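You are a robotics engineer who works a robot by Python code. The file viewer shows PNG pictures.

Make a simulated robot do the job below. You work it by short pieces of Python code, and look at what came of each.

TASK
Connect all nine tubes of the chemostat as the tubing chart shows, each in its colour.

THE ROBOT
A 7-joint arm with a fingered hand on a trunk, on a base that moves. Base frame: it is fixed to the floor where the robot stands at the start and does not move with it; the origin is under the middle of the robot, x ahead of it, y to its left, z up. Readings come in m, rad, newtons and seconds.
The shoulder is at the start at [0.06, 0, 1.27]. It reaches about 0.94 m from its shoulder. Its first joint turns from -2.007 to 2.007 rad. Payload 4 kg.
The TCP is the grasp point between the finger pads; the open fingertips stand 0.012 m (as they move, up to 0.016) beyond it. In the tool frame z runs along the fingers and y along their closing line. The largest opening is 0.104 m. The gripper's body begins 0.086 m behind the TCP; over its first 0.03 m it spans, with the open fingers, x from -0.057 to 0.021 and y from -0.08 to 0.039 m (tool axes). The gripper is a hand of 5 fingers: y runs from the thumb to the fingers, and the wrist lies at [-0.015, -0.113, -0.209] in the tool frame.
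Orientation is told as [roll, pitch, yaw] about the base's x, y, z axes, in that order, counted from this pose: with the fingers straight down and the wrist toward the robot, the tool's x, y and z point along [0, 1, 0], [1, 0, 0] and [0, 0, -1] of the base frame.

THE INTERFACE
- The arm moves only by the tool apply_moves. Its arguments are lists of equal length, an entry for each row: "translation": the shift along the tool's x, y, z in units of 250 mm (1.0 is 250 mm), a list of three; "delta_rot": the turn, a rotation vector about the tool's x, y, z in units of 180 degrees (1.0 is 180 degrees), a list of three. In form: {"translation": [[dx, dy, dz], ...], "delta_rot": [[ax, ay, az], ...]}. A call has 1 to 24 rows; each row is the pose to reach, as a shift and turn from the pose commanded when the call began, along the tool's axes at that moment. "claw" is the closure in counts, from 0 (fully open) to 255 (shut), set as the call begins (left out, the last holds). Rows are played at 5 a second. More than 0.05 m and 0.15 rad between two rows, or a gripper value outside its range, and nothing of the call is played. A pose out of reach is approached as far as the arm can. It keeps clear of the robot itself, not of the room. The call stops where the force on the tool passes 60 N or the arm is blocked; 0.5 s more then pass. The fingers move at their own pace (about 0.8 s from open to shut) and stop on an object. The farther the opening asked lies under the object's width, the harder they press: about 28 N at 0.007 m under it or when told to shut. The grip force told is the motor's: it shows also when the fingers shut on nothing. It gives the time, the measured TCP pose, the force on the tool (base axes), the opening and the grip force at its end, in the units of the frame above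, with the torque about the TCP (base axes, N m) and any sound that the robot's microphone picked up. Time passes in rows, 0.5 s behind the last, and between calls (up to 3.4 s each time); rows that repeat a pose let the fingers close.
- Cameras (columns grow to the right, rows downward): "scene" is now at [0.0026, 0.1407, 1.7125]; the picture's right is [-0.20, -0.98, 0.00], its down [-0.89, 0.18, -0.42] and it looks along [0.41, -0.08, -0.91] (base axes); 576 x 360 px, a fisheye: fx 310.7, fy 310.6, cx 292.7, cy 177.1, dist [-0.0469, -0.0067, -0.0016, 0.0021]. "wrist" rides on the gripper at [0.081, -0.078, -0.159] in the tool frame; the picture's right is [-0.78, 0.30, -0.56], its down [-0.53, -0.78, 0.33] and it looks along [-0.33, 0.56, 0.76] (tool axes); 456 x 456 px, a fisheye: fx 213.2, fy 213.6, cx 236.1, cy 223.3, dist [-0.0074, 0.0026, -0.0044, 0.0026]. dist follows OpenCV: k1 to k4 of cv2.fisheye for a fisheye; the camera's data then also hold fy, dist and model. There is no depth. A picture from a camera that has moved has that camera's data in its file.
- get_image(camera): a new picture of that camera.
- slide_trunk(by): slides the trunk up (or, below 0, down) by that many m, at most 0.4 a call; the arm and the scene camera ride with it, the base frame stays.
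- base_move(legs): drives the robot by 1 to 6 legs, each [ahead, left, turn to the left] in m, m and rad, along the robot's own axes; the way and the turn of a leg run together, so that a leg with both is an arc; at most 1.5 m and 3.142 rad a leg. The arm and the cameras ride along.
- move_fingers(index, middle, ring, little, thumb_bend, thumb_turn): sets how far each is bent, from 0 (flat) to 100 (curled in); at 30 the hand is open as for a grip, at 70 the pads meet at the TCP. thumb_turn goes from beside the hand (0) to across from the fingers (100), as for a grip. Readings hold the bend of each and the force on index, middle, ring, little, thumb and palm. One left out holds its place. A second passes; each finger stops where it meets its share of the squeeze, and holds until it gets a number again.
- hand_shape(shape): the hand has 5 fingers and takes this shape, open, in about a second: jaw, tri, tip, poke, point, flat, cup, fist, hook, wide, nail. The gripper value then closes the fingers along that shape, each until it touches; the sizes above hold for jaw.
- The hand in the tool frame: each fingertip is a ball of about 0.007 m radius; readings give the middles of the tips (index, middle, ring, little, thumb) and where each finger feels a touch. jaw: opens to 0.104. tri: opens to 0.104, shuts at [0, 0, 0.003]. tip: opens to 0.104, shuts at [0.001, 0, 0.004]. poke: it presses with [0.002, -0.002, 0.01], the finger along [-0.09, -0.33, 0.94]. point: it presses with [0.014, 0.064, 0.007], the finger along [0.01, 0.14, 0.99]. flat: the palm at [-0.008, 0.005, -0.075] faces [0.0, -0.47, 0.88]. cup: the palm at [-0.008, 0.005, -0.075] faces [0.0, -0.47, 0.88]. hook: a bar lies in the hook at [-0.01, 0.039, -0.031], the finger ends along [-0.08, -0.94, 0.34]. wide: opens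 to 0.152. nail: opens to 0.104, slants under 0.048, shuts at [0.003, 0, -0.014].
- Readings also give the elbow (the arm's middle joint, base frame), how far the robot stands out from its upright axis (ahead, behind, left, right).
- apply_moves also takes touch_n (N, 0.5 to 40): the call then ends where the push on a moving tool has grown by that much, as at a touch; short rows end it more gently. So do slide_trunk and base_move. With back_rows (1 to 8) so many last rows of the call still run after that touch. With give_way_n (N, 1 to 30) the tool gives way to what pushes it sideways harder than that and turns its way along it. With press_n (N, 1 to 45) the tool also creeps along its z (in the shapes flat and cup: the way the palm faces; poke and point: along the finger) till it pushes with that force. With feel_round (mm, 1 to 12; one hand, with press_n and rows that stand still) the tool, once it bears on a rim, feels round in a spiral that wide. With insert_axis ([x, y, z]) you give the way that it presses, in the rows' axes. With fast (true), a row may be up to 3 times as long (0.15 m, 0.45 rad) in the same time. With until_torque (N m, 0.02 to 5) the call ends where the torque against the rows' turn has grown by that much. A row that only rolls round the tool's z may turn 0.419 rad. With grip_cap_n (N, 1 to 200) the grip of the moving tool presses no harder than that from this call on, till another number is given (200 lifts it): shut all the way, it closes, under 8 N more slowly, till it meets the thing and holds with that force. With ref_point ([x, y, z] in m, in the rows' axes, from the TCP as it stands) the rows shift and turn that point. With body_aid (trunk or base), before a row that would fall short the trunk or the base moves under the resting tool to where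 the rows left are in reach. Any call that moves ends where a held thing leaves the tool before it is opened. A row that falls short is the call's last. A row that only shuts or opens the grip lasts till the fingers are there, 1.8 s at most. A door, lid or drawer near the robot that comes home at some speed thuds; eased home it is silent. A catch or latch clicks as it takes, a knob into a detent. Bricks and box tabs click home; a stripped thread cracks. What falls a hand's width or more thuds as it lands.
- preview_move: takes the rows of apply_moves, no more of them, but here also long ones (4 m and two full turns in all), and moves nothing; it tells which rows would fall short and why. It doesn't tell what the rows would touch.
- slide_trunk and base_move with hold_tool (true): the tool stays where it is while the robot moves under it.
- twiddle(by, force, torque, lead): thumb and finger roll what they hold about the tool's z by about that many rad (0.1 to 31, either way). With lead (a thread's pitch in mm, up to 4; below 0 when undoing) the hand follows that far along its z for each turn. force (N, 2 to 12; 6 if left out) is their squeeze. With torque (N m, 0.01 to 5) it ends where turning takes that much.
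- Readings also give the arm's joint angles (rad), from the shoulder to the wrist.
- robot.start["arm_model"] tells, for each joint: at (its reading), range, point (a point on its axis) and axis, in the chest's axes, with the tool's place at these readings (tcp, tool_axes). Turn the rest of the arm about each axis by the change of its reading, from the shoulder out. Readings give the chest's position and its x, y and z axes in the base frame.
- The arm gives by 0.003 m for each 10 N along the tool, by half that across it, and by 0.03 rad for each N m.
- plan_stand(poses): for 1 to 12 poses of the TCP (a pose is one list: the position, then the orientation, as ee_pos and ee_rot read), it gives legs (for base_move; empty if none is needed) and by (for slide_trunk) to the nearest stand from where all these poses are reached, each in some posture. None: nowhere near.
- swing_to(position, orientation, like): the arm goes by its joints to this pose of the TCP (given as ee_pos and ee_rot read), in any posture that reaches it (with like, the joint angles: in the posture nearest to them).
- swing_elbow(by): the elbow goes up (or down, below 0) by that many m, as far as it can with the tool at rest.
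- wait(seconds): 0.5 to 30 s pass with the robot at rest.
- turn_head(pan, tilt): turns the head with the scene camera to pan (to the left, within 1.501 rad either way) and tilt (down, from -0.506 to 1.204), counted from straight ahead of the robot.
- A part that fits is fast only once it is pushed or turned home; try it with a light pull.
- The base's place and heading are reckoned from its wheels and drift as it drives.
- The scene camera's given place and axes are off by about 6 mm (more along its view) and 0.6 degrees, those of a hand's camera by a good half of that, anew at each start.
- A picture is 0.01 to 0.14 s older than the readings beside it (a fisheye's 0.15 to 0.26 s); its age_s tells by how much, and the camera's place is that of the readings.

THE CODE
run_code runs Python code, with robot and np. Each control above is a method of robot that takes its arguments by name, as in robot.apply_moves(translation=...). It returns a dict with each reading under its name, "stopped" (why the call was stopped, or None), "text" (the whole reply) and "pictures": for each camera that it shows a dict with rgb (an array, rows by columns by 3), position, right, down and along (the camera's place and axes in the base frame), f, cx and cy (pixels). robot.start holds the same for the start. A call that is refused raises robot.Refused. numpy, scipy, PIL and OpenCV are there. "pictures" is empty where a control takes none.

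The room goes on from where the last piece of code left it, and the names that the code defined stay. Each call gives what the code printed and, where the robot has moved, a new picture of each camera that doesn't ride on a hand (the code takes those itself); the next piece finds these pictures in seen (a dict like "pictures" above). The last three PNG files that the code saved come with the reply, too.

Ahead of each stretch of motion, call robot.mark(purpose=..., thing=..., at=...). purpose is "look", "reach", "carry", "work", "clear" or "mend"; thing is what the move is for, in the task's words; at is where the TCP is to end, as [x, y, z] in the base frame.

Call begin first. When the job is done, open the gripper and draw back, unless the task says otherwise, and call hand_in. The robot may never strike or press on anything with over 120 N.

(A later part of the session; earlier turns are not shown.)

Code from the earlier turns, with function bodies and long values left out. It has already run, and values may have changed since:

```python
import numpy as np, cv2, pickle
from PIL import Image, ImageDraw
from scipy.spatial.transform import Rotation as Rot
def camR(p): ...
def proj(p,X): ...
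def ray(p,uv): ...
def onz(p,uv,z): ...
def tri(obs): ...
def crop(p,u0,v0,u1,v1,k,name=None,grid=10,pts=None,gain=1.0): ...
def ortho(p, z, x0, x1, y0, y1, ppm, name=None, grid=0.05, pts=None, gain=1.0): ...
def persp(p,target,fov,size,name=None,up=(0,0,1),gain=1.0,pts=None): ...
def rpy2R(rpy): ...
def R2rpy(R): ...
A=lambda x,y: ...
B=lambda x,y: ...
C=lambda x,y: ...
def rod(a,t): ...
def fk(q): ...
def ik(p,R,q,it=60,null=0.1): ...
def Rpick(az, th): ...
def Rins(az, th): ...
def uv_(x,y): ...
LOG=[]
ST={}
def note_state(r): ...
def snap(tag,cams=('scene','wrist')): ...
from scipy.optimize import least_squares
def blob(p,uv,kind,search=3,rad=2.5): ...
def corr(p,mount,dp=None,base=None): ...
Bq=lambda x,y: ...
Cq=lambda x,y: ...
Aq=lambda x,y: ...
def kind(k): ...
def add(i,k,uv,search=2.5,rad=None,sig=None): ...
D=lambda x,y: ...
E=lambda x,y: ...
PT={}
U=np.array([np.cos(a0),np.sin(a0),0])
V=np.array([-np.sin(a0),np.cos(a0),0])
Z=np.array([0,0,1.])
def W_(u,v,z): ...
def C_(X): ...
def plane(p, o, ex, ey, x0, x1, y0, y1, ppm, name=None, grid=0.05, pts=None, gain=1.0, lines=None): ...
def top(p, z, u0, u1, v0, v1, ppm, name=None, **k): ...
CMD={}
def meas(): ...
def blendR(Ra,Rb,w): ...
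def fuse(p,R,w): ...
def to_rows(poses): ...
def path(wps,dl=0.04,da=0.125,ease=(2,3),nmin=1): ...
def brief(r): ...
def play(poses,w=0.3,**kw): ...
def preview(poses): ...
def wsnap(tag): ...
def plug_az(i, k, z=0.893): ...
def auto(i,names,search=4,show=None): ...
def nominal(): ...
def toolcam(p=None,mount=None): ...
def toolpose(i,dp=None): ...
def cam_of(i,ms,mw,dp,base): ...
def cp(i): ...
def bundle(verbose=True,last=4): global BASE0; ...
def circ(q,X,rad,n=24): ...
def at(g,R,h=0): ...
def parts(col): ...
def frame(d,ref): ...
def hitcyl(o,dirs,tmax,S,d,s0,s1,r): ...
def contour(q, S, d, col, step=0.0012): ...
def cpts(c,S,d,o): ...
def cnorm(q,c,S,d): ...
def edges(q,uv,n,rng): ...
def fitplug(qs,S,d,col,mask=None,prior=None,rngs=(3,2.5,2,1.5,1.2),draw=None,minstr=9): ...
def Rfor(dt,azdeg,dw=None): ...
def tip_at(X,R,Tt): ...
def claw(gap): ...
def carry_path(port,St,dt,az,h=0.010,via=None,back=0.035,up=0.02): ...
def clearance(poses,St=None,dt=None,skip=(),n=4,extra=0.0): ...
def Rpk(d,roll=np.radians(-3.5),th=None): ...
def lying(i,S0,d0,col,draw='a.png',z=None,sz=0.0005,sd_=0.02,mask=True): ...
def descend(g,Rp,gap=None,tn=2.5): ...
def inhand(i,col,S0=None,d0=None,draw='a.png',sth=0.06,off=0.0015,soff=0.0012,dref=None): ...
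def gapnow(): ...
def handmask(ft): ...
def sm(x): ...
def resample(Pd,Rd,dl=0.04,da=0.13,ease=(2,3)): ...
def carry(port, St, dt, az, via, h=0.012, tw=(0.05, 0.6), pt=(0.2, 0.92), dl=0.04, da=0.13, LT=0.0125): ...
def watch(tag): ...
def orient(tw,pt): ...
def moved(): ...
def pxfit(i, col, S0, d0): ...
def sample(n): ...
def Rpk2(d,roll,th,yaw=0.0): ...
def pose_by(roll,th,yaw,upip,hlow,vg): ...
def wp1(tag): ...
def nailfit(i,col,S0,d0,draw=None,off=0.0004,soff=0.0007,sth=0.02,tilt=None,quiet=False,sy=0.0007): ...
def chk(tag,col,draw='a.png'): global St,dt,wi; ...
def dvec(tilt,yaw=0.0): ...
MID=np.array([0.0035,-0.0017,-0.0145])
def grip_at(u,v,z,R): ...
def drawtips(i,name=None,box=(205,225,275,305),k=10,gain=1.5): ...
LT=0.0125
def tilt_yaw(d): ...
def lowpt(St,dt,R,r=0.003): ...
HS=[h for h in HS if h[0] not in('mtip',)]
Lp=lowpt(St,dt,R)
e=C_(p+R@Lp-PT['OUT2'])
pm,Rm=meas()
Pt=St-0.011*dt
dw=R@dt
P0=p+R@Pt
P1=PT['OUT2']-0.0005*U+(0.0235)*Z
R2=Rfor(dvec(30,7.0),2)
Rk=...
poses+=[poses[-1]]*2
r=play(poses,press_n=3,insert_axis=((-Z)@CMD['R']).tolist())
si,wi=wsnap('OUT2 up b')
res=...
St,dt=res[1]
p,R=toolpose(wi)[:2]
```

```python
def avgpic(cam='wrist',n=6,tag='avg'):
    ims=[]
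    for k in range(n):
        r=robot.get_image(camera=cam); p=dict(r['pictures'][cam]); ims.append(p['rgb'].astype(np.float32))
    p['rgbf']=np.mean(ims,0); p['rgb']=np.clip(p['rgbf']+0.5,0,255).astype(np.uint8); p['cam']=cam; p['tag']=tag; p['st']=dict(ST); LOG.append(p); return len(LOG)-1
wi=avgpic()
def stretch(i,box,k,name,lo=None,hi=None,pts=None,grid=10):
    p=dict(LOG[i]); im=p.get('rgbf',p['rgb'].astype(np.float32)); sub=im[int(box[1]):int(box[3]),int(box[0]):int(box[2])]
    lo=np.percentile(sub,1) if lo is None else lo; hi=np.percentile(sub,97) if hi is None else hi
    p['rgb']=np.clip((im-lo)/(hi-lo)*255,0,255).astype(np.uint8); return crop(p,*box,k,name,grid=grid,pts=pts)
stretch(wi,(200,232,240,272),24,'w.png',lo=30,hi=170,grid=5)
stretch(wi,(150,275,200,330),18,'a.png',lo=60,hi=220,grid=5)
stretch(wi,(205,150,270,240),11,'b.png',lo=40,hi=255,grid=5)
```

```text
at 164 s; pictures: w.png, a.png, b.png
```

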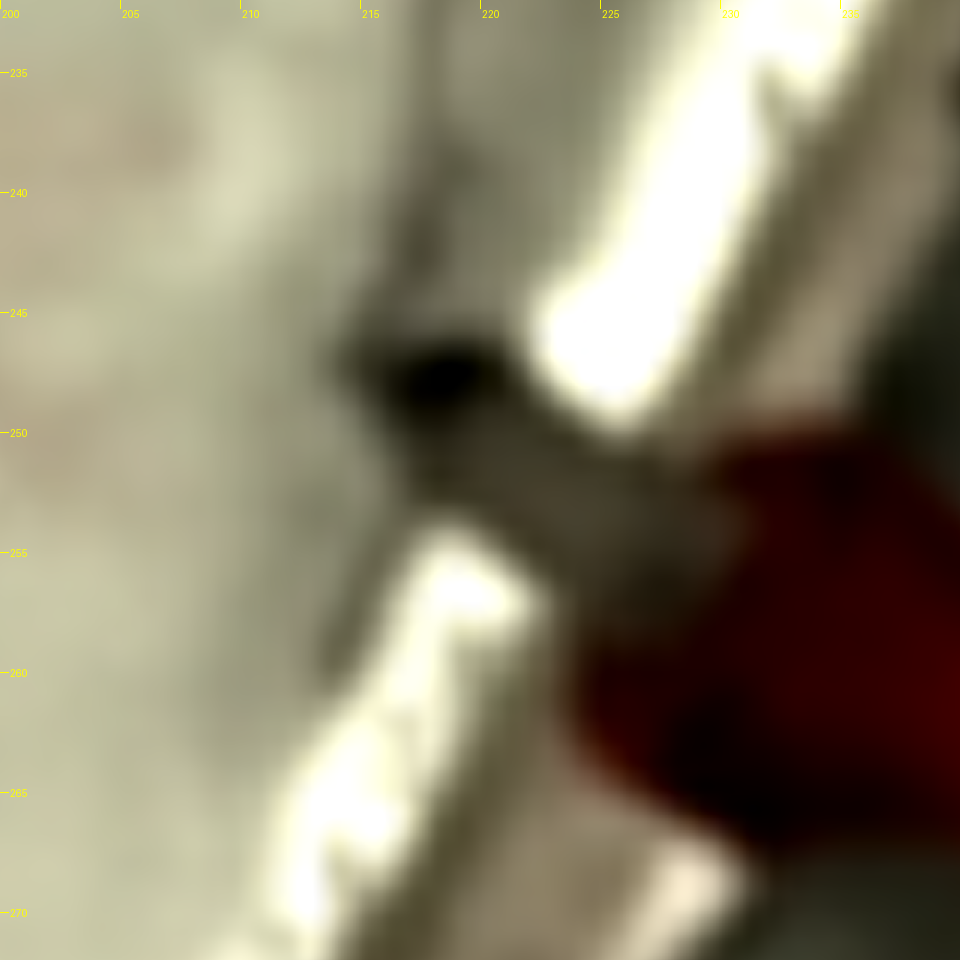

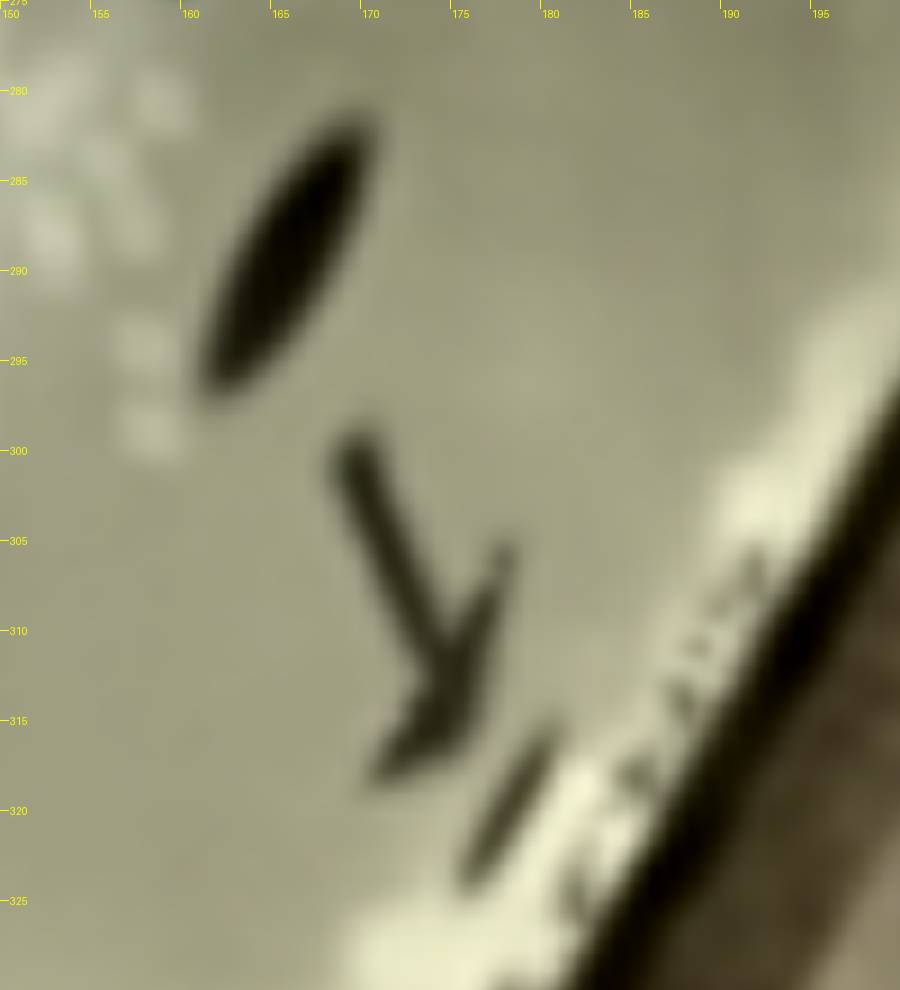

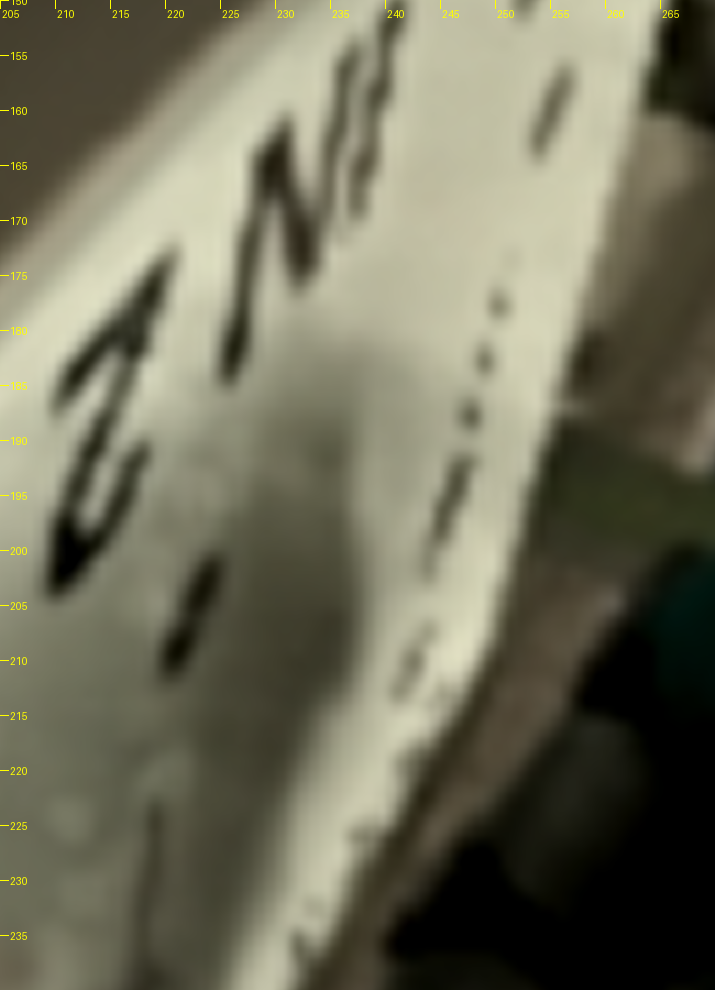

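```python
def regcam(i,obs,sp=0.0015,sr=0.006,spx=0.4,quiet=False):
    # refine the tool pose of picture i from port sightings {name:(px,py)}; returns p,R
    p0,R0c=toolpose(i)[:2]; tc=toolcam(LOG[i]); X=np.array([PT[k] for k in obs]); uv=np.array(list(obs.values()),float)
    def pose(x): return p0+x[:3],Rot.from_rotvec(x[3:]).as_matrix()@R0c
    def f(x):
        p,R=pose(x); return np.r_[((proj(tc,(X-p)@R)-uv)/spx).ravel(),x[:3]/sp,x[3:]/sr]
    s=least_squares(f,np.zeros(6),x_scale=[1e-3]*3+[1e-2]*3); sd=np.sqrt(np.diag(np.linalg.inv(s.jac.T@s.jac)))
    if not quiet: print('reg: shift uvz mm',np.round(C_(s.x[:3])*1000,1),'rot mrad',np.round(C_(s.x[3:])*1000,1),'res px',np.round(s.fun[:-6]*spx,1),'sd',np.round(sd*1000,1))
    return pose(s.x)
p,R=regcam(wi,{'IN3':(166,289.5),'OUT3':(178.3,320),'IN2':(222.2,206),'IN1':(255.2,160),'OUT1':(242.5,210.2)})
pm,Rm=meas(); print('vs meas',C_(p-pm)*1000)
tc=toolcam(LOG[wi]); print('OUT2 px',proj(tc,(PT['OUT2']-p)@R))
def drawplug(i,S,d,col,name=None,box=None,k=12,lo=None,hi=None,pts=None):
    tc=toolcam(LOG[i]); m=proj(tc,S-0.005*d)[0]
    box=(int(m[0]-32),int(m[1]-28),int(m[0]+36),int(m[1]+32)) if box is None else box
    I=stretch(i,box,k,None,lo,hi,pts=pts); D_=ImageDraw.Draw(I); o=np.array(tc['position'])
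    P=[cpts(contour(tc,S,d,col,0.001),S,d,o)]
    for x,y in (proj(tc,np.vstack(P))-box[:2])*k: D_.ellipse([x-1.5,y-1.5,x+1.5,y+1.5],fill=(255,0,255))
    if name: I.save(name)
    return I
I=Image.new('RGB',(1640,1440))
for j,tl in enumerate((-5,-10,-15,-20)):
    S_,d_=nailfit(wi,'r',MID+0.011*dvec(tl,-2),dvec(tl,-2),soff=0.001,sth=0.01,sy=0.0005)
    print('   low-port',C_(p+R@lowpt(S_,d_,R)-PT['OUT2'])*1000)
    I.paste(drawplug(wi,S_,d_,'r',lo=20,hi=170),(820*(j%2),720*(j//2)))
I.resize((1230,1080)).save('a.png')
```

```text
reg: shift uvz mm [ 0.8  0.8 -1. ] rot mrad [ 1.2 -1.9 -1.6] res px [-0.1  0.   0.1 -0.2  0.1 -0.  -0.1 -0.  -0.1  0.2] sd [0.3 0.4 0.2 2.6 3.4 3. ]
vs meas [-0.0405  1.2707 -1.7886]
OUT2 px [[215.289  256.7141]]
S [ 0.0145 -0.0016 -0.0137] d [ 0.9962  0.0117 -0.0865] tilt -5.0 yaw 0.7 out 11.4 mm off 2.1 y -0.5 gap 23.6 line 6.1 cost 0.51
   low-port [-14.01    -0.7575  -2.6162]
S [ 0.0148 -0.0021 -0.0149] d [ 0.9848 -0.027  -0.1716] tilt -9.9 yaw -1.5 out 11.8 mm off 1.9 y -0.6 gap 23.6 line 6.1 cost 0.59
   low-port [-16.1658  -1.8508  -1.8204]
S [ 0.0156 -0.0028 -0.0162] d [ 0.9638 -0.0753 -0.2557] tilt -14.9 yaw -4.3 out 12.8 mm off 1.9 y -0.5 gap 23.6 line 6.1 cost 0.71
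   low-port [-18.5262  -3.1913  -1.2176]
S [ 0.0145 -0.0032 -0.0167] d [ 0.9311 -0.131  -0.3405] tilt -20.1 yaw -7.5 out 11.7 mm off 2.2 y -0.4 gap 23.6 line 6.1 cost 0.49
   low-port [-19.2721  -4.095    0.8638]
at 164 s; pictures: a.png
```

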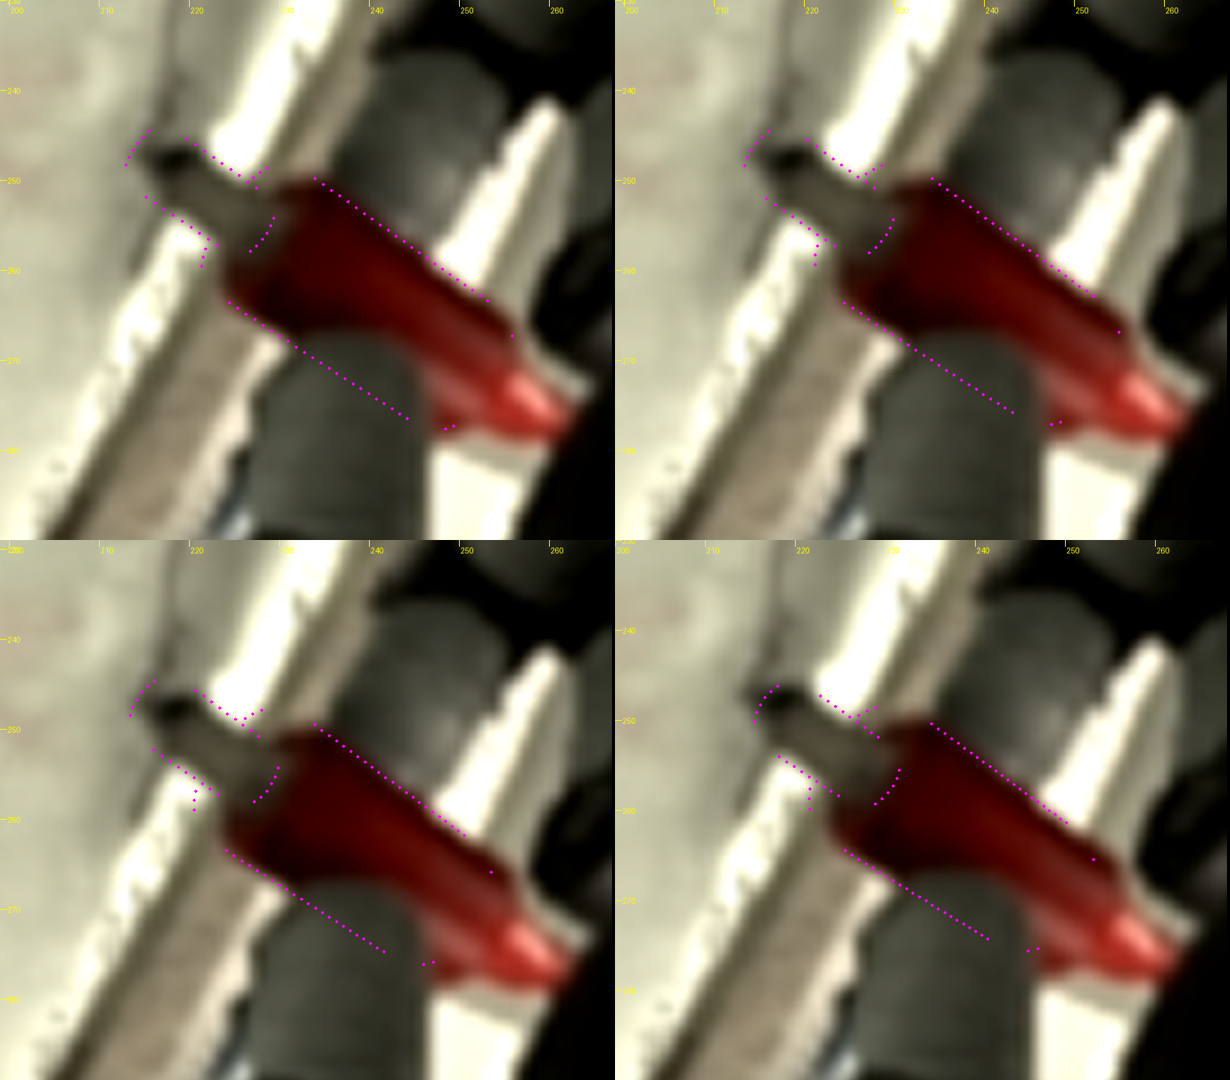

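```python
St,dt=nailfit(wi,'r',MID+0.011*dvec(-7,0),dvec(-7,0),soff=0.001,sth=0.01,sy=0.0005)
Pt=St-0.0115*dt
R3=Rfor(dvec(3,4),6); Tt=St+LT*dt
g3=tip_at(PT['OUT2']+0.034*Z,R3,Tt)
p,R=meas()
poses=[(p+0.001*Z,R)]*2+path([(p+0.012*Z+0.002*U,blendR(R,R3,0.2)),g3],dl=0.012,da=0.09,ease=(1,2))
clearance(poses,St,dt,n=4)
robot.mark(purpose='mend',thing='end of the red tube upright over OUT 2',at=g3[0].tolist())
r=play(poses,claw=255,grip_cap_n=11)
print(r['fingertips'][0],r['fingertips'][4],r['touch'])
wi=wp1('hover OUT2')
res=[nailfit(wi,'r',MID+0.011*dvec(tl,yw),dvec(tl,yw),soff=0.001,sth=0.3,sy=0.0005) for tl,yw in ((-15,5),(-7,5),(0,5),(-7,0))]
drawplug(wi,*res[1],'r','a.png',k=14)
```

```text
S [ 0.0145 -0.0018 -0.0142] d [ 0.9927 -0.0026 -0.1208] tilt -6.9 yaw -0.1 out 11.5 mm off 2.0 y -0.5 gap 23.6 line 6.1 cost 0.55
clearance: ['pump/plugtip row0 2mm', 'chart/mdip row8 19mm', 'table/cam row8 52mm', 'vrack/cam row8 74mm']
t 166.6 uvz [ 0.8744 -0.1184  1.0286] F(uvz) [ 0.   0.  -0.6] w 0.0062 g 11.0 ff [9.3, 0.0, 0.1, 0.1, 9.1, 0.0] q [-0.11  0.84  0.15  1.79 -0.61 -0.99 -1.4 ] stop None ['touch: [[0.0053, 0.0048, -0.0138], -, -, -, [0.0033, -0.0074, -0.0146]]']
   err mm [-1.4 -1.5 -0.2] mrad [-5.3 -1.1 -6.3]
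[0.0049, 0.0091, -0.0145] [0.0024, -0.0133, -0.0148] [[0.0053, 0.0048, -0.0138], None, None, None, [0.0033, -0.0074, -0.0146]]
S [ 0.0138 -0.0015 -0.0196] d [ 0.9099  0.035  -0.4134] tilt -24.4 yaw 2.0 out 11.3 mm off -0.3 y 0.2 gap 22.5 line 0.8 cost 0.49
S [ 0.0137 -0.0027 -0.0133] d [ 0.999  -0.0233 -0.0384] tilt -2.2 yaw -1.3 out 10.0 mm off 1.7 y -0.4 gap 22.5 line 0.8 cost 0.31
S [ 0.0137 -0.0028 -0.0133] d [ 0.9989 -0.0238 -0.0393] tilt -2.3 yaw -1.4 out 10.0 mm off 1.7 y -0.4 gap 22.5 line 0.8 cost 0.31
S [ 0.0137 -0.0027 -0.0133] d [ 0.9991 -0.0227 -0.0366] tilt -2.1 yaw -1.3 out 10.0 mm off 1.7 y -0.4 gap 22.5 line 0.8 cost 0.32
at 167 s; pictures: scene, a.png
```

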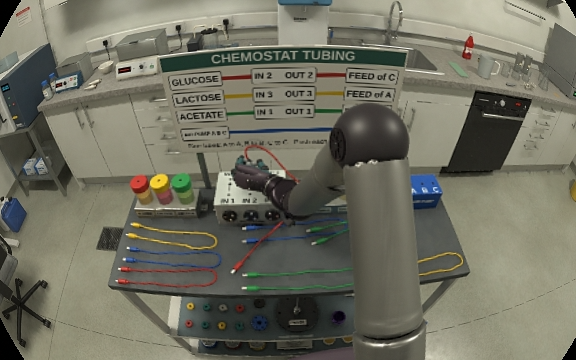

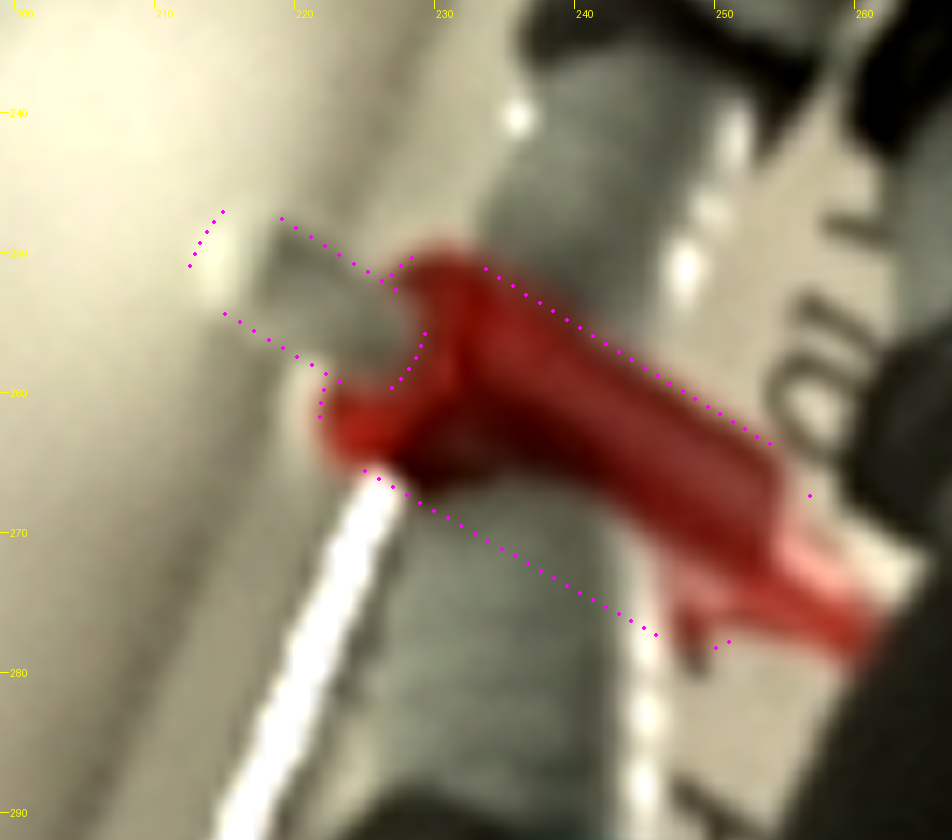

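```python
St,dt=res[1]; Tt=St+0.012*dt
p,R=toolpose(wi)[:2]; fuse(p,R,0.4)
OFFS=W_(0.0005,0.0008,-0.001)   # true (camera-registered) minus reported
R4=Rfor(dvec(3.5,-1),6)
tgt=PT['OUT2']-OFFS
poses=[tip_at(tgt+h*Z,R4,Tt) for h in (0.029,0.021,0.013,0.008,0.005,0.004,0.004)]
robot.mark(purpose='work',thing='end of the red tube into OUT 2',at=tip_at(tgt-0.012*Z,R4,Tt)[0].tolist())
r=play(poses,w=0.6)
p,R=meas(); print('tip-port',C_(p+R@Tt-tgt)*1000,'dir',C_(R@dt))
poses=[tip_at(tgt+h*Z,R4,Tt) for h in (0.002,0.0005,-0.001,-0.0025,-0.004,-0.0055,-0.007)]
r=play(poses,touch_n=3)
p,R=meas(); print('tip-port',C_(p+R@Tt-tgt)*1000,r['fingertips'][0],r['fingertips'][4],r['touch'],r['torque'])
```

```text
t 168.4 uvz [ 0.8756 -0.1184  0.9975] F(uvz) [-0.   0.2 -0.2] w 0.0065 g 11.3 ff [10.1, 0.1, 0.1, 0.0, 10.1, 0.1] q [-0.09  0.93  0.16  1.77 -0.61 -1.09 -1.38] stop None ['touch: [[0.004, 0.0053, -0.0142], -, -, -, [0.0037, -0.0077, -0.0156]]']
   err mm [ 1.9  0.6 -1.2] mrad [-3.9 -0.1 -2.4]
tip-port [1.8086 0.5471 2.8039] dir [-0.0996 -0.0196 -0.9948]
t 170.3 uvz [ 0.8739 -0.1191  0.9945] F(uvz) [-0.4  0.1  1.6] w 0.0066 g 11.1 ff [10.5, 0.0, 0.0, 0.0, 10.2, 0.1] q [-0.09  0.94  0.16  1.77 -0.61 -1.1  -1.38] stop stopped in row 5: the force on the tool changed by as much as was asked; the commanded pose now lies on the row's line, as far along as the tool got ['touch: [[0.004, 0.0047, -0.0136], -, -, -, [0.0026, -0.0074, -0.0146]]', "stopped in row 5: the force on the tool changed by as much as was asked; the commanded pose now lies on the row's line, as far along as the tool got"]
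tip-port [ 0.1473  0.0465 -0.2498] [0.0046, 0.0088, -0.014] [0.0029, -0.0131, -0.0145] [[0.004, 0.0047, -0.0136], None, None, None, [0.0026, -0.0074, -0.0146]] [-0.01, 0.04, 0.0]
at 170 s; pictures: scene
```

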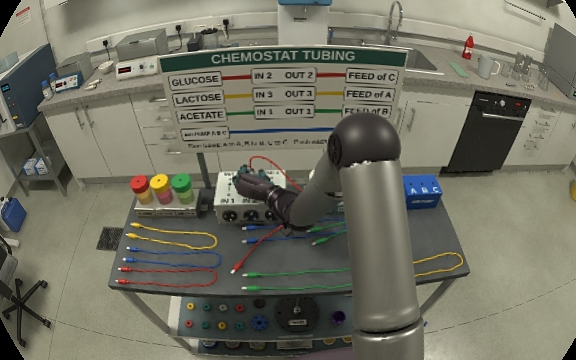

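```python
Rk=R4
poses=[tip_at(tgt+h*Z,Rk,Tt) for h in (-0.0015,-0.0025,-0.0035,-0.0045,-0.0055,-0.0065,-0.0075)]
ST.pop('heard',None)
r=play(poses,touch_n=7)
p,R=meas(); print('tip-port',C_(p+R@Tt-tgt)*1000,r['fingertips'][0],r['fingertips'][4],r['touch'],r['torque'],r.get('heard'))
```

```text
t 172.0 uvz [ 0.8725 -0.117   0.9956] F(uvz) [-0.6 -0.1  3.8] w 0.0067 g 11.1 ff [10.2, 0.0, 0.0, 0.0, 10.0, 0.0] q [-0.09  0.94  0.16  1.77 -0.62 -1.09 -1.38] stop stopped in row 6: the force on the tool changed by as much as was asked; the commanded pose now lies on the row's line, as far along as the tool got ['touch: [[0.0038, 0.0046, -0.0139], -, -, -, [0.0018, -0.0081, -0.0156]]', "stopped in row 6: the force on the tool changed by as much as was asked; the commanded pose now lies on the row's line, as far along as the tool got"]
tip-port [-1.3933  1.8748  0.9939] [0.0046, 0.0088, -0.014] [0.0029, -0.0131, -0.0145] [[0.0038, 0.0046, -0.0139], None, None, None, [0.0018, -0.0081, -0.0156]] [-0.02, 0.05, -0.02] None
at 172 s; pictures: scene
```

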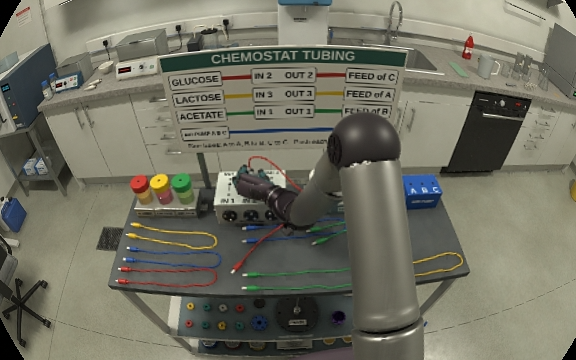

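```python
Pt=St-0.010*dt
pose0=tip_at(tgt-0.0012*Z,R4,Tt); P0=pose0[0]+R4@Pt; print(C_(P0-tgt)*1000)
print('CMD now',C_(CMD['p']+CMD['R']@Pt-tgt)*1000)
e6=np.cos(np.radians(6))*U+np.sin(np.radians(6))*V
P1=tgt-0.0012*e6+Z*((P0-tgt)[2]+0.0001)
R5=Rfor(dvec(36,-1),4)
poses=[]
for s in (0.0,0.04,0.12,0.25,0.4,0.55,0.7,0.83,0.93,0.98,1,1,1):
    k=len(poses); Pk=P0+(P1-P0)*min(1,(k+1)/3); Rk=blendR(R4,R5,s); poses.append((Pk-Rk@Pt,Rk))
clearance(poses,n=4); preview(poses)
robot.mark(purpose='look',thing='tube end at OUT 2',at=poses[-1][0].tolist())
r=play(poses,press_n=5,insert_axis=((-Z)@CMD['R']).tolist())
p,R=meas(); print('P-port',C_(p+R@Pt-tgt)*1000,r['fingertips'][0],r['fingertips'][4],r['touch'],r.get('heard'))
wi=avgpic(n=3,tag='OUT2 look')
stretch(wi,(175,215,275,305),10,'w.png',lo=20,hi=230)
crop(cp(wi),0,0,456,456,2.2,'a.png',grid=50,gain=1.1,pts=proj(cp(wi),[PT[k] for k in('OUT1','OUT2','OUT3','IN1','IN2','IN3')]))
```

```text
[ 2.1605  0.357  20.6907]
CMD now [ 0.9269  2.3158 22.8668]
clearance: ['pump/palm row0 6mm', 'table/cam row0 11mm', 'chart/rpip row10 25mm', 'vrack/cam row0 73mm']
13 rows; every row is in reach
fingertips at the last pose, as now bent (base frame): [[0.838, 0.211, 0.99], [0.817, 0.188, 1.026], [0.821, 0.188, 1.043], [0.825, 0.187, 1.055], [0.847, 0.191, 0.991]]
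t 175.0 uvz [ 0.8707 -0.1214  0.9847] F(uvz) [2.2 0.7 5.2] w 0.0062 g 11.0 ff [10.3, 0.0, 0.1, 0.1, 8.5, 0.0] q [ 0.01  0.78  0.31  1.68 -1.05 -0.46 -0.64] stop None ['mean force: [1.74, 1.41, 4.26]', 'touch: [[0.0053, 0.0059, -0.0122], -, -, -, [0.0023, -0.0068, -0.0159]]']
P-port [-0.6382 -1.5156 19.2637] [0.0046, 0.0088, -0.014] [0.0031, -0.0114, -0.016] [[0.0053, 0.0059, -0.0122], None, None, None, [0.0023, -0.0068, -0.0159]] None
at 175 s; pictures: scene, w.png, a.png
```

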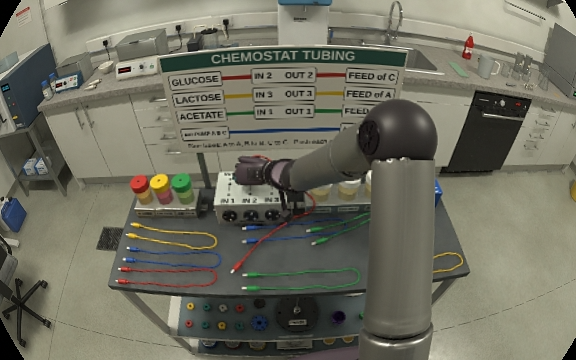

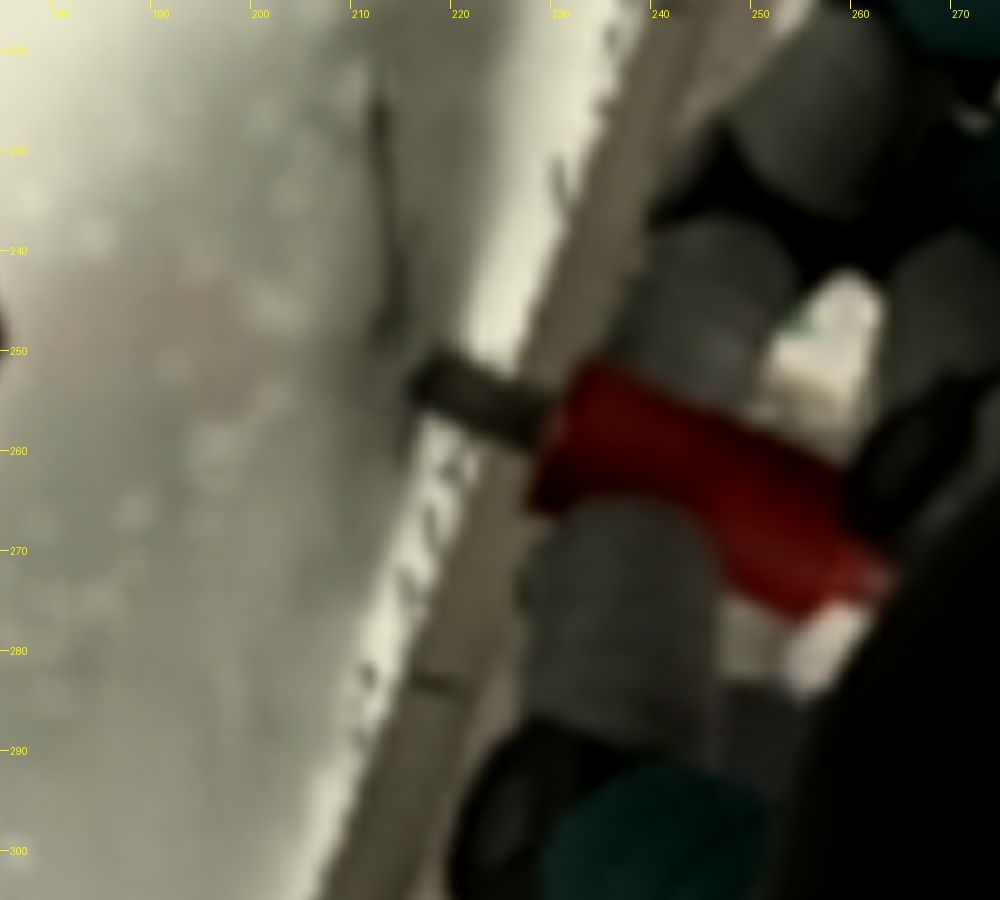

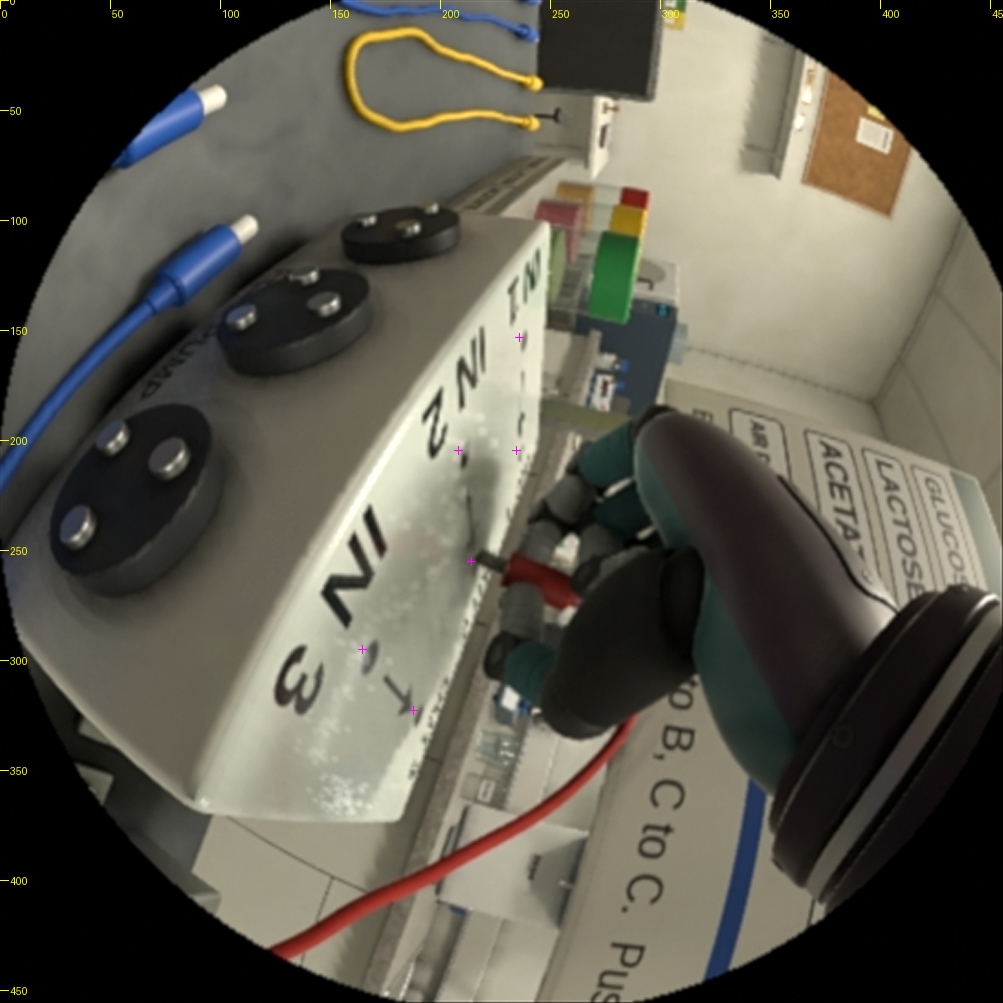

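```python
wi=avgpic(n=6,tag='OUT2 look')
def darkc(i,uv,r=7):
    im=LOG[i].get('rgbf',LOG[i]['rgb'].astype(np.float32)).mean(2); uv=np.array(uv,float)
    for it in range(3):
        x0,y0=int(round(uv[0])),int(round(uv[1])); yy,xx=np.mgrid[y0-r:y0+r+1,x0-r:x0+r+1]; sub=im[yy,xx]
        ring=np.hypot(xx-x0,yy-y0)>r-1.5; A_=np.c_[np.ones(ring.sum()),xx[ring]-x0,yy[ring]-y0]
        co=np.linalg.lstsq(A_,sub[ring],rcond=None)[0]; bg=co[0]+co[1]*(xx-x0)+co[2]*(yy-y0)
        dk=(bg-sub)*(~ring); m=dk>0.4*dk.max()
        n_,lab=cv2.connectedComponents(m.astype(np.uint8)); k=lab[np.unravel_index(np.argmax(dk*np.exp(-((xx-uv[0])**2+(yy-uv[1])**2)/(2*(r*0.6)**2))),dk.shape)]
        w=np.where(lab==k,dk-0.3*dk.max(),0); uv=np.array([(w*xx).sum(),(w*yy).sum()])/w.sum()
    return uv
obs={k:darkc(wi,uv,r) for k,uv,r in (('IN3',(168,298),11),('IN2',(210.5,207),7),('IN1',(238,155),6),('OUT1',(236,206),5),('OUT3',(190,324),5))}
print(obs)
p,R=regcam(wi,obs); pm,Rm=meas(); print('vs meas',C_(p-pm)*1000)
tc=toolcam(LOG[wi]); ring=np.array([PT['OUT2']+0.0035*(np.cos(t)*U+np.sin(t)*V) for t in np.linspace(0,6.28,9)[:-1]])
res=[nailfit(wi,'r',MID+0.011*dvec(tl,yw),dvec(tl,yw),soff=0.001,sth=0.3,sy=0.0005) for tl,yw in ((36,0),(25,0),(30,5))]
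for S_,d_ in res: print('tip-port',C_(p+R@(S_+0.012*d_)-PT['OUT2'])*1000,C_(R@d_))
drawplug(wi,*res[0],'r','a.png',k=14,lo=10,hi=170)
stretch(wi,(205,240,235,270),30,'w.png',lo=20,hi=140,grid=5,pts=proj(tc,(ring-p)@R))
```

```text
{'IN3': array([168.6236, 298.4576]), 'IN2': array([210.8144, 208.9746]), 'IN1': array([238.0549, 154.8484]), 'OUT1': array([236.1594, 206.791 ]), 'OUT3': array([190.0667, 325.3428])}
reg: shift uvz mm [-1.6  0.7 -1.7] rot mrad [-0.2 -0.9 -0.9] res px [-0.3  0.6  0.2 -1.  -0.2  0.8 -0.1 -0.   0.2 -0.4] sd [0.3 0.4 0.2 2.7 3.5 3.1]
vs meas [-2.4049  0.4026 -2.0411]
S [ 0.0144 -0.001  -0.0103] d [0.9137 0.0057 0.4063] tilt 24.0 yaw 0.3 out 11.6 mm off 0.0 y 0.3 gap 20.4 line 5.6 cost 0.37
S [ 0.0144 -0.0009 -0.0102] d [0.9123 0.0062 0.4094] tilt 24.2 yaw 0.4 out 11.5 mm off 0.0 y 0.3 gap 20.4 line 5.6 cost 0.36
S [ 0.0144 -0.0009 -0.0102] d [0.9122 0.0068 0.4096] tilt 24.2 yaw 0.4 out 11.5 mm off 0.0 y 0.3 gap 20.4 line 5.6 cost 0.36
tip-port [-10.0524  -0.2152  -3.7862] [-0.2002  0.014  -0.9797]
tip-port [-9.9904 -0.166  -3.7711] [-0.1969  0.0147 -0.9803]
tip-port [-9.9789 -0.1733 -3.7644] [-0.1967  0.0153 -0.9803]
at 175 s; pictures: a.png, w.png
```

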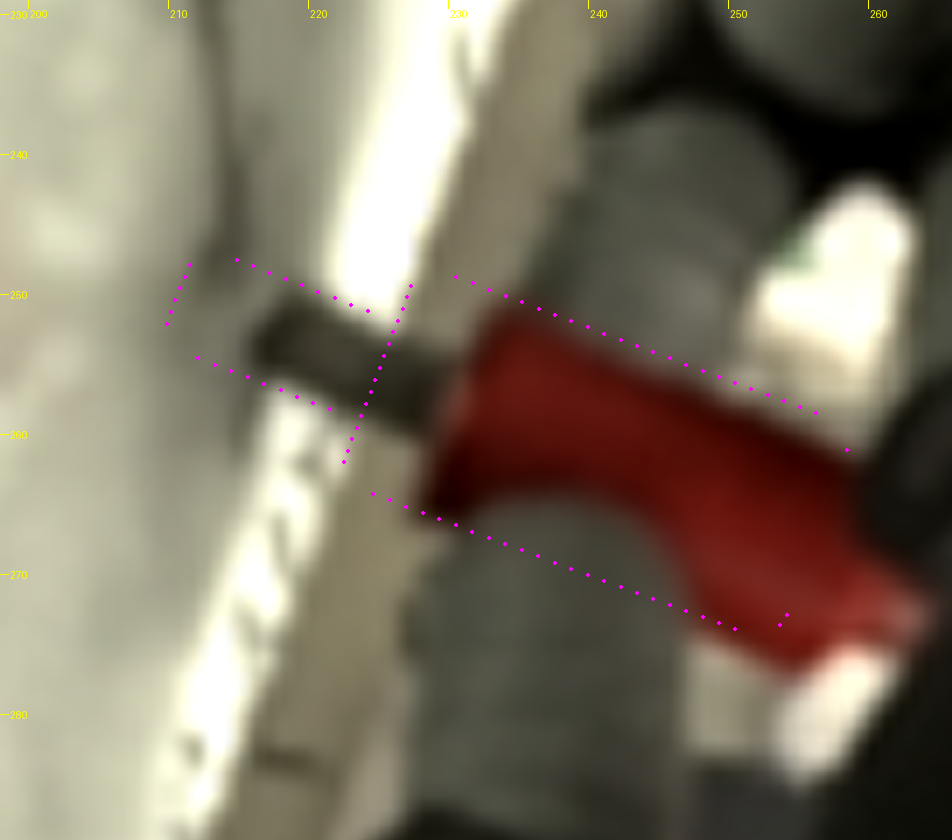

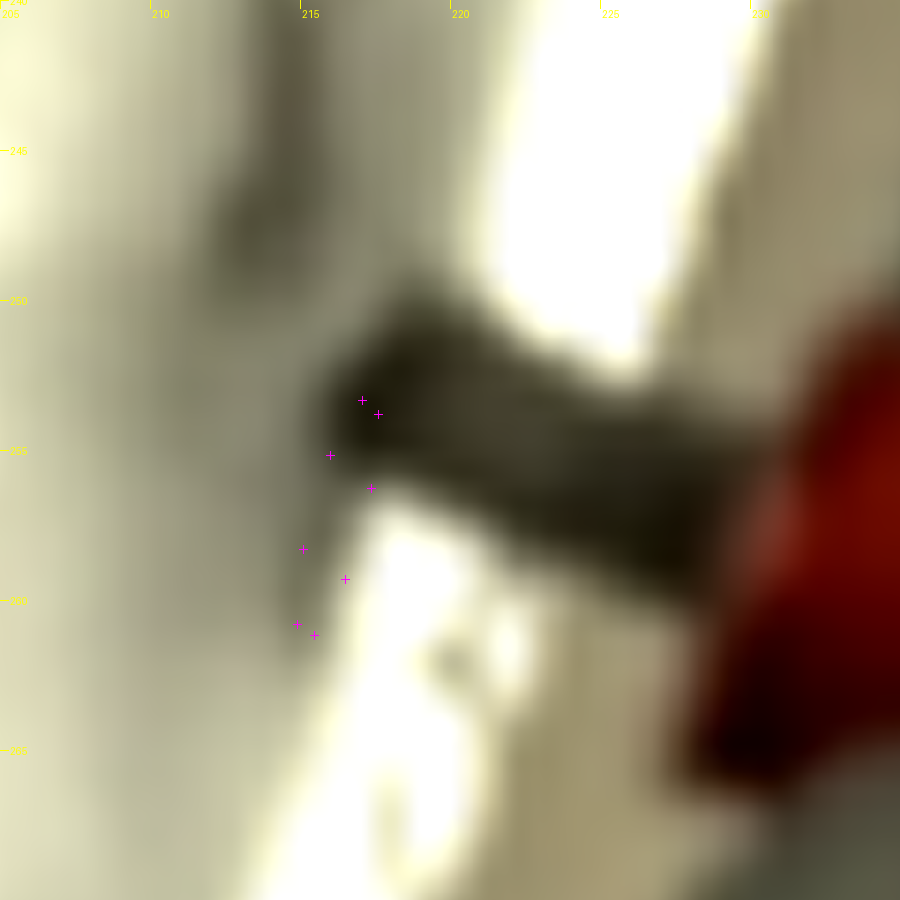

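```python
obs['IN2']=np.array([210.9,207.6])
p,R=regcam(wi,obs); print('vs meas',C_(p-pm)*1000)
res=[nailfit(wi,'r',MID+o*dvec(tl,yw)+np.array([0,0,of]),dvec(tl,yw),soff=0.003,sth=0.3,sy=0.0007) for tl,yw,o,of in ((36,0,0.0075,0),(25,0,0.0075,0),(30,5,0.007,0.002),(20,3,0.0065,0.002))]
for S_,d_ in res: print('tip-port',C_(p+R@(S_+0.012*d_)-PT['OUT2'])*1000,C_(R@d_))
drawplug(wi,*res[2],'r','a.png',k=14,lo=10,hi=170)
print(robot.wait.__doc__)
```

```text
reg: shift uvz mm [-0.9  0.9 -1.9] rot mrad [ 1.6 -1.1  2.4] res px [-0.3  0.3  0.3 -0.3 -0.1  0.4 -0.1 -0.2  0.2 -0.3] sd [0.3 0.4 0.2 2.7 3.5 3.1]
vs meas [-1.7608  0.6321 -2.1648]
S [ 0.0089 -0.0004 -0.0104] d [0.8334 0.113  0.5409] tilt 33.0 yaw 6.5 out 6.7 mm off 1.1 y 0.2 gap 20.4 line 5.6 cost 0.33
S [ 0.0096 -0.0011 -0.0118] d [ 0.9541 -0.0094  0.2993] tilt 17.4 yaw -0.5 out 6.5 mm off 1.3 y 0.3 gap 20.4 line 5.6 cost 0.39
S [ 0.0087 -0.0004 -0.0102] d [0.8351 0.118  0.5372] tilt 32.8 yaw 6.8 out 6.8 mm off 1.4 y 0.2 gap 20.4 line 5.6 cost 0.33
S [ 0.0096 -0.0011 -0.0117] d [ 0.9555 -0.01    0.2948] tilt 17.1 yaw -0.6 out 6.4 mm off 1.4 y 0.3 gap 20.4 line 5.6 cost 0.37
tip-port [-4.5564  2.015   0.5802] [-0.0501  0.1314 -0.9901]
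tip-port [-9.1938 -0.4697  1.2165] [-0.3095 -0.0069 -0.9509]
tip-port [-4.3338  2.116   0.545 ] [-0.0544  0.1361 -0.9892]
tip-port [-9.1761 -0.4739  1.2216] [-0.314  -0.0078 -0.9494]
None
at 175 s; pictures: a.png
```

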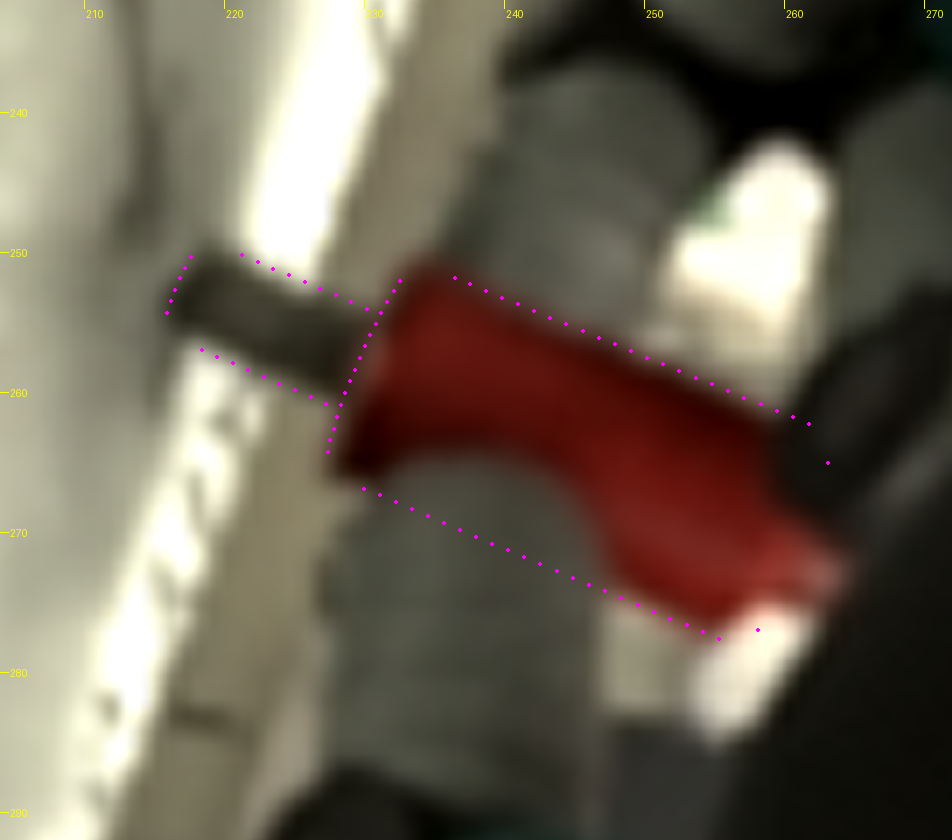

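```python
def play(poses,w=0.15,**kw):
    r=None
    for i in range(0,len(poses),24):
        ch=poses[i:i+24]; tr,ro=to_rows(ch); start=(CMD['p'].copy(),CMD['R'].copy()); ST.pop('heard',None)
        r=note_state(robot.apply_moves(translation=tr,delta_rot=ro,**kw)); p,R=meas(); st=r['stopped'] or ''
        if "row's line" in st:
            k=int(st.split('row ')[1].split(':')[0])-1; seq=[start]+ch[:k+1]
            a,b=seq[-2],seq[-1]; v=b[0]-a[0]
            if np.linalg.norm(v)<1e-6: v=b[0]-start[0]
            v=v/max(np.linalg.norm(v),1e-9); CMD['p']=a[0]+v*((p-a[0])@v); CMD['R']=b[1].copy(); brief(r); break
        if st or 'give_way_n' in kw or 'feel_round' in kw:
            CMD['p'],CMD['R']=p,R; brief(r); break
        CMD['p'],CMD['R']=ch[-1][0].copy(),ch[-1][1].copy()
        if 'press_n' in kw:
            ax=start[1]@np.array(kw.get('insert_axis',[0,0,1.])); CMD['p']=CMD['p']+ax*((p-CMD['p'])@ax); brief(r); break
        e=p-CMD['p']; er=Rot.from_matrix(R@CMD['R'].T).as_rotvec()
        brief(r); print('   err mm',np.round(C_(e)*1000,1),'mrad',np.round(er*1000,1))
        fuse(p,R,w if np.linalg.norm(e)<0.006 else 1.0)
    return r
def nailfit(i,col,S0,d0,draw=None,off=0.001,soff=0.001,sth=0.02,tilt=None,quiet=False,sy=0.0006,yaw=None,syaw=0.05):
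    ft=np.array(LOG[i]['st']['fingertips']); mid=(ft[0]+ft[4])/2; ey=(ft[0]-ft[4]); ey/=np.linalg.norm(ey)
    dz=d0[2] if tilt is None else np.sin(np.radians(tilt))
    def prior(S,d):
        e=(S-mid)-((S-mid)@d)*d; n=np.cross(d,ey); n/=np.linalg.norm(n)
        return np.array([e@ey/sy,(e@n-off)/soff,(d[2]-dz)/sth,0 if yaw is None else (d[1]-np.radians(yaw))/syaw])
    S,d,sd,c=fitplug([toolcam(LOG[i])],S0,d0,col,mask=handmask(ft),prior=prior,draw=draw,rngs=(4,3,2.5,2,1.5,1.2))
    e=(S-mid)-((S-mid)@d)*d; n=np.cross(d,ey); n/=np.linalg.norm(n)
    if not quiet: print('S',S,'d',d,'tilt %.1f yaw %.1f'%(np.degrees(np.arctan2(d[2],d[0])),np.degrees(np.arcsin(d[1]))),'out %.1f mm'%((S-mid)@d*1000),'off %.1f y %.1f'%(e@n*1000,e@ey*1000),'gap %.1f'%(np.linalg.norm(ft[0]-ft[4])*1000),'line %.1f shear %.1f'%(np.degrees(np.arcsin(ey[2])),np.degrees(np.arcsin(ey[0]))),'cost %.2f'%c)
    return S,d
def findports(i,names,p,R,r=None):
    tc=toolcam(LOG[i]); obs={}
    for k in names:
        X=(PT[k]-p)@R; uv=proj(tc,X)[0]; rr=int(np.clip(213*0.0035/np.linalg.norm(X-tc['position'])+2.5,5,13))
        try: obs[k]=darkc(i,uv,rr)
        except Exception as ex: print(k,ex)
    return obs
# commanded pose in the camera-registered world: shift CMD so that it equals the registered pose plus the deflection under 5 N
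preg,Rreg=p.copy(),R.copy()
print('CMD-reg',C_(CMD['p']-preg)*1000)
CMD['p']=preg-W_(0.0003,0.0002,0.001); CMD['R']=blendR(R5,Rreg,0.3)
S1,d1=np.array([0.0092,-0.0007,-0.011]),dvec(27,3.5); Tt=S1+0.012*d1
R6=Rfor(dvec(32,2),4)
pa=(CMD['p']+0.003*Z,CMD['R']); pb=tip_at(PT['OUT2']+0.003*Z,R6,Tt)
print('move',C_(pb[0]-CMD['p'])*1000)
robot.mark(purpose='work',thing='end of the red tube into OUT 2',at=pb[0].tolist())
r=play([pa,((pa[0]+pb[0])/2,blendR(pa[1],R6,0.5)),pb,pb],w=0)
wi=avgpic(n=4,tag='OUT2 hover')
obs=findports(wi,['IN3','IN2','IN1','OUT1','OUT3'],CMD['p'],CMD['R']); p,R=regcam(wi,obs); print('reg-CMD',C_(p-CMD['p'])*1000)
res=[nailfit(wi,'r',MID+o*dvec(tl,yw),dvec(tl,yw),sth=0.3) for tl,yw,o in ((36,3,0.007),(25,0,0.007),(15,-2,0.007))]
for S_,d_ in res: print('tip-port',C_(p+R@(S_+0.012*d_)-PT['OUT2'])*1000,C_(R@d_))
drawplug(wi,*res[1],'r','a.png',k=14,lo=10,hi=190,pts=proj(toolcam(LOG[wi]),(ring-p)@R))
```

```text
CMD-reg [ 1.7608 -0.6321  2.1648]
move [5.8148 0.4422 4.2582]
t 176.2 uvz [ 0.8748 -0.1209  0.9884] F(uvz) [-0.1  0.  -0.4] w 0.0053 g 11.2 ff [9.8, 0.0, 0.1, 0.1, 9.4, 0.0] q [-0.02  0.78  0.28  1.68 -1.02 -0.48 -0.74] stop None ['touch: [[0.005, 0.0044, -0.0136], -, -, -, [0.0025, -0.0077, -0.0151]]']
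   err mm [ 0.4 -0.4  2.6] mrad [ 1.6 -7.8 -4.1]
reg: shift uvz mm [-1.   0.6 -2.3] rot mrad [ 2.3 -1.3  4.2] res px [-0.2  0.3  0.  -0.2  0.   0.1 -0.1  0.1  0.1 -0.4] sd [0.3 0.4 0.3 2.6 3.4 2.9]
reg-CMD [0.0531 0.5635 0.0786]
S [ 0.0108 -0.0019 -0.0123] d [ 0.97   -0.0164  0.2425] tilt 14.0 yaw -0.9 out 7.2 mm off 1.2 y 0.1 gap 19.3 line 4.8 shear 6.3 cost 0.41
S [ 0.0102 -0.0015 -0.0117] d [0.9256 0.0473 0.3755] tilt 22.1 yaw 2.7 out 6.9 mm off 1.0 y 0.0 gap 19.3 line 4.8 shear 6.3 cost 0.39
S [ 0.0108 -0.0019 -0.0122] d [ 0.9734 -0.0142  0.2288] tilt 13.2 yaw -0.8 out 7.2 mm off 1.4 y 0.1 gap 19.3 line 4.8 shear 6.3 cost 0.37
tip-port [-4.2137 -1.9719  2.7994] [-0.295  -0.0771 -0.9524]
tip-port [-1.8606 -0.6161  2.6305] [-0.1647 -0.0023 -0.9863]
tip-port [-4.3436 -1.9956  2.8381] [-0.3086 -0.0761 -0.9482]
at 176 s; pictures: scene, a.png
```

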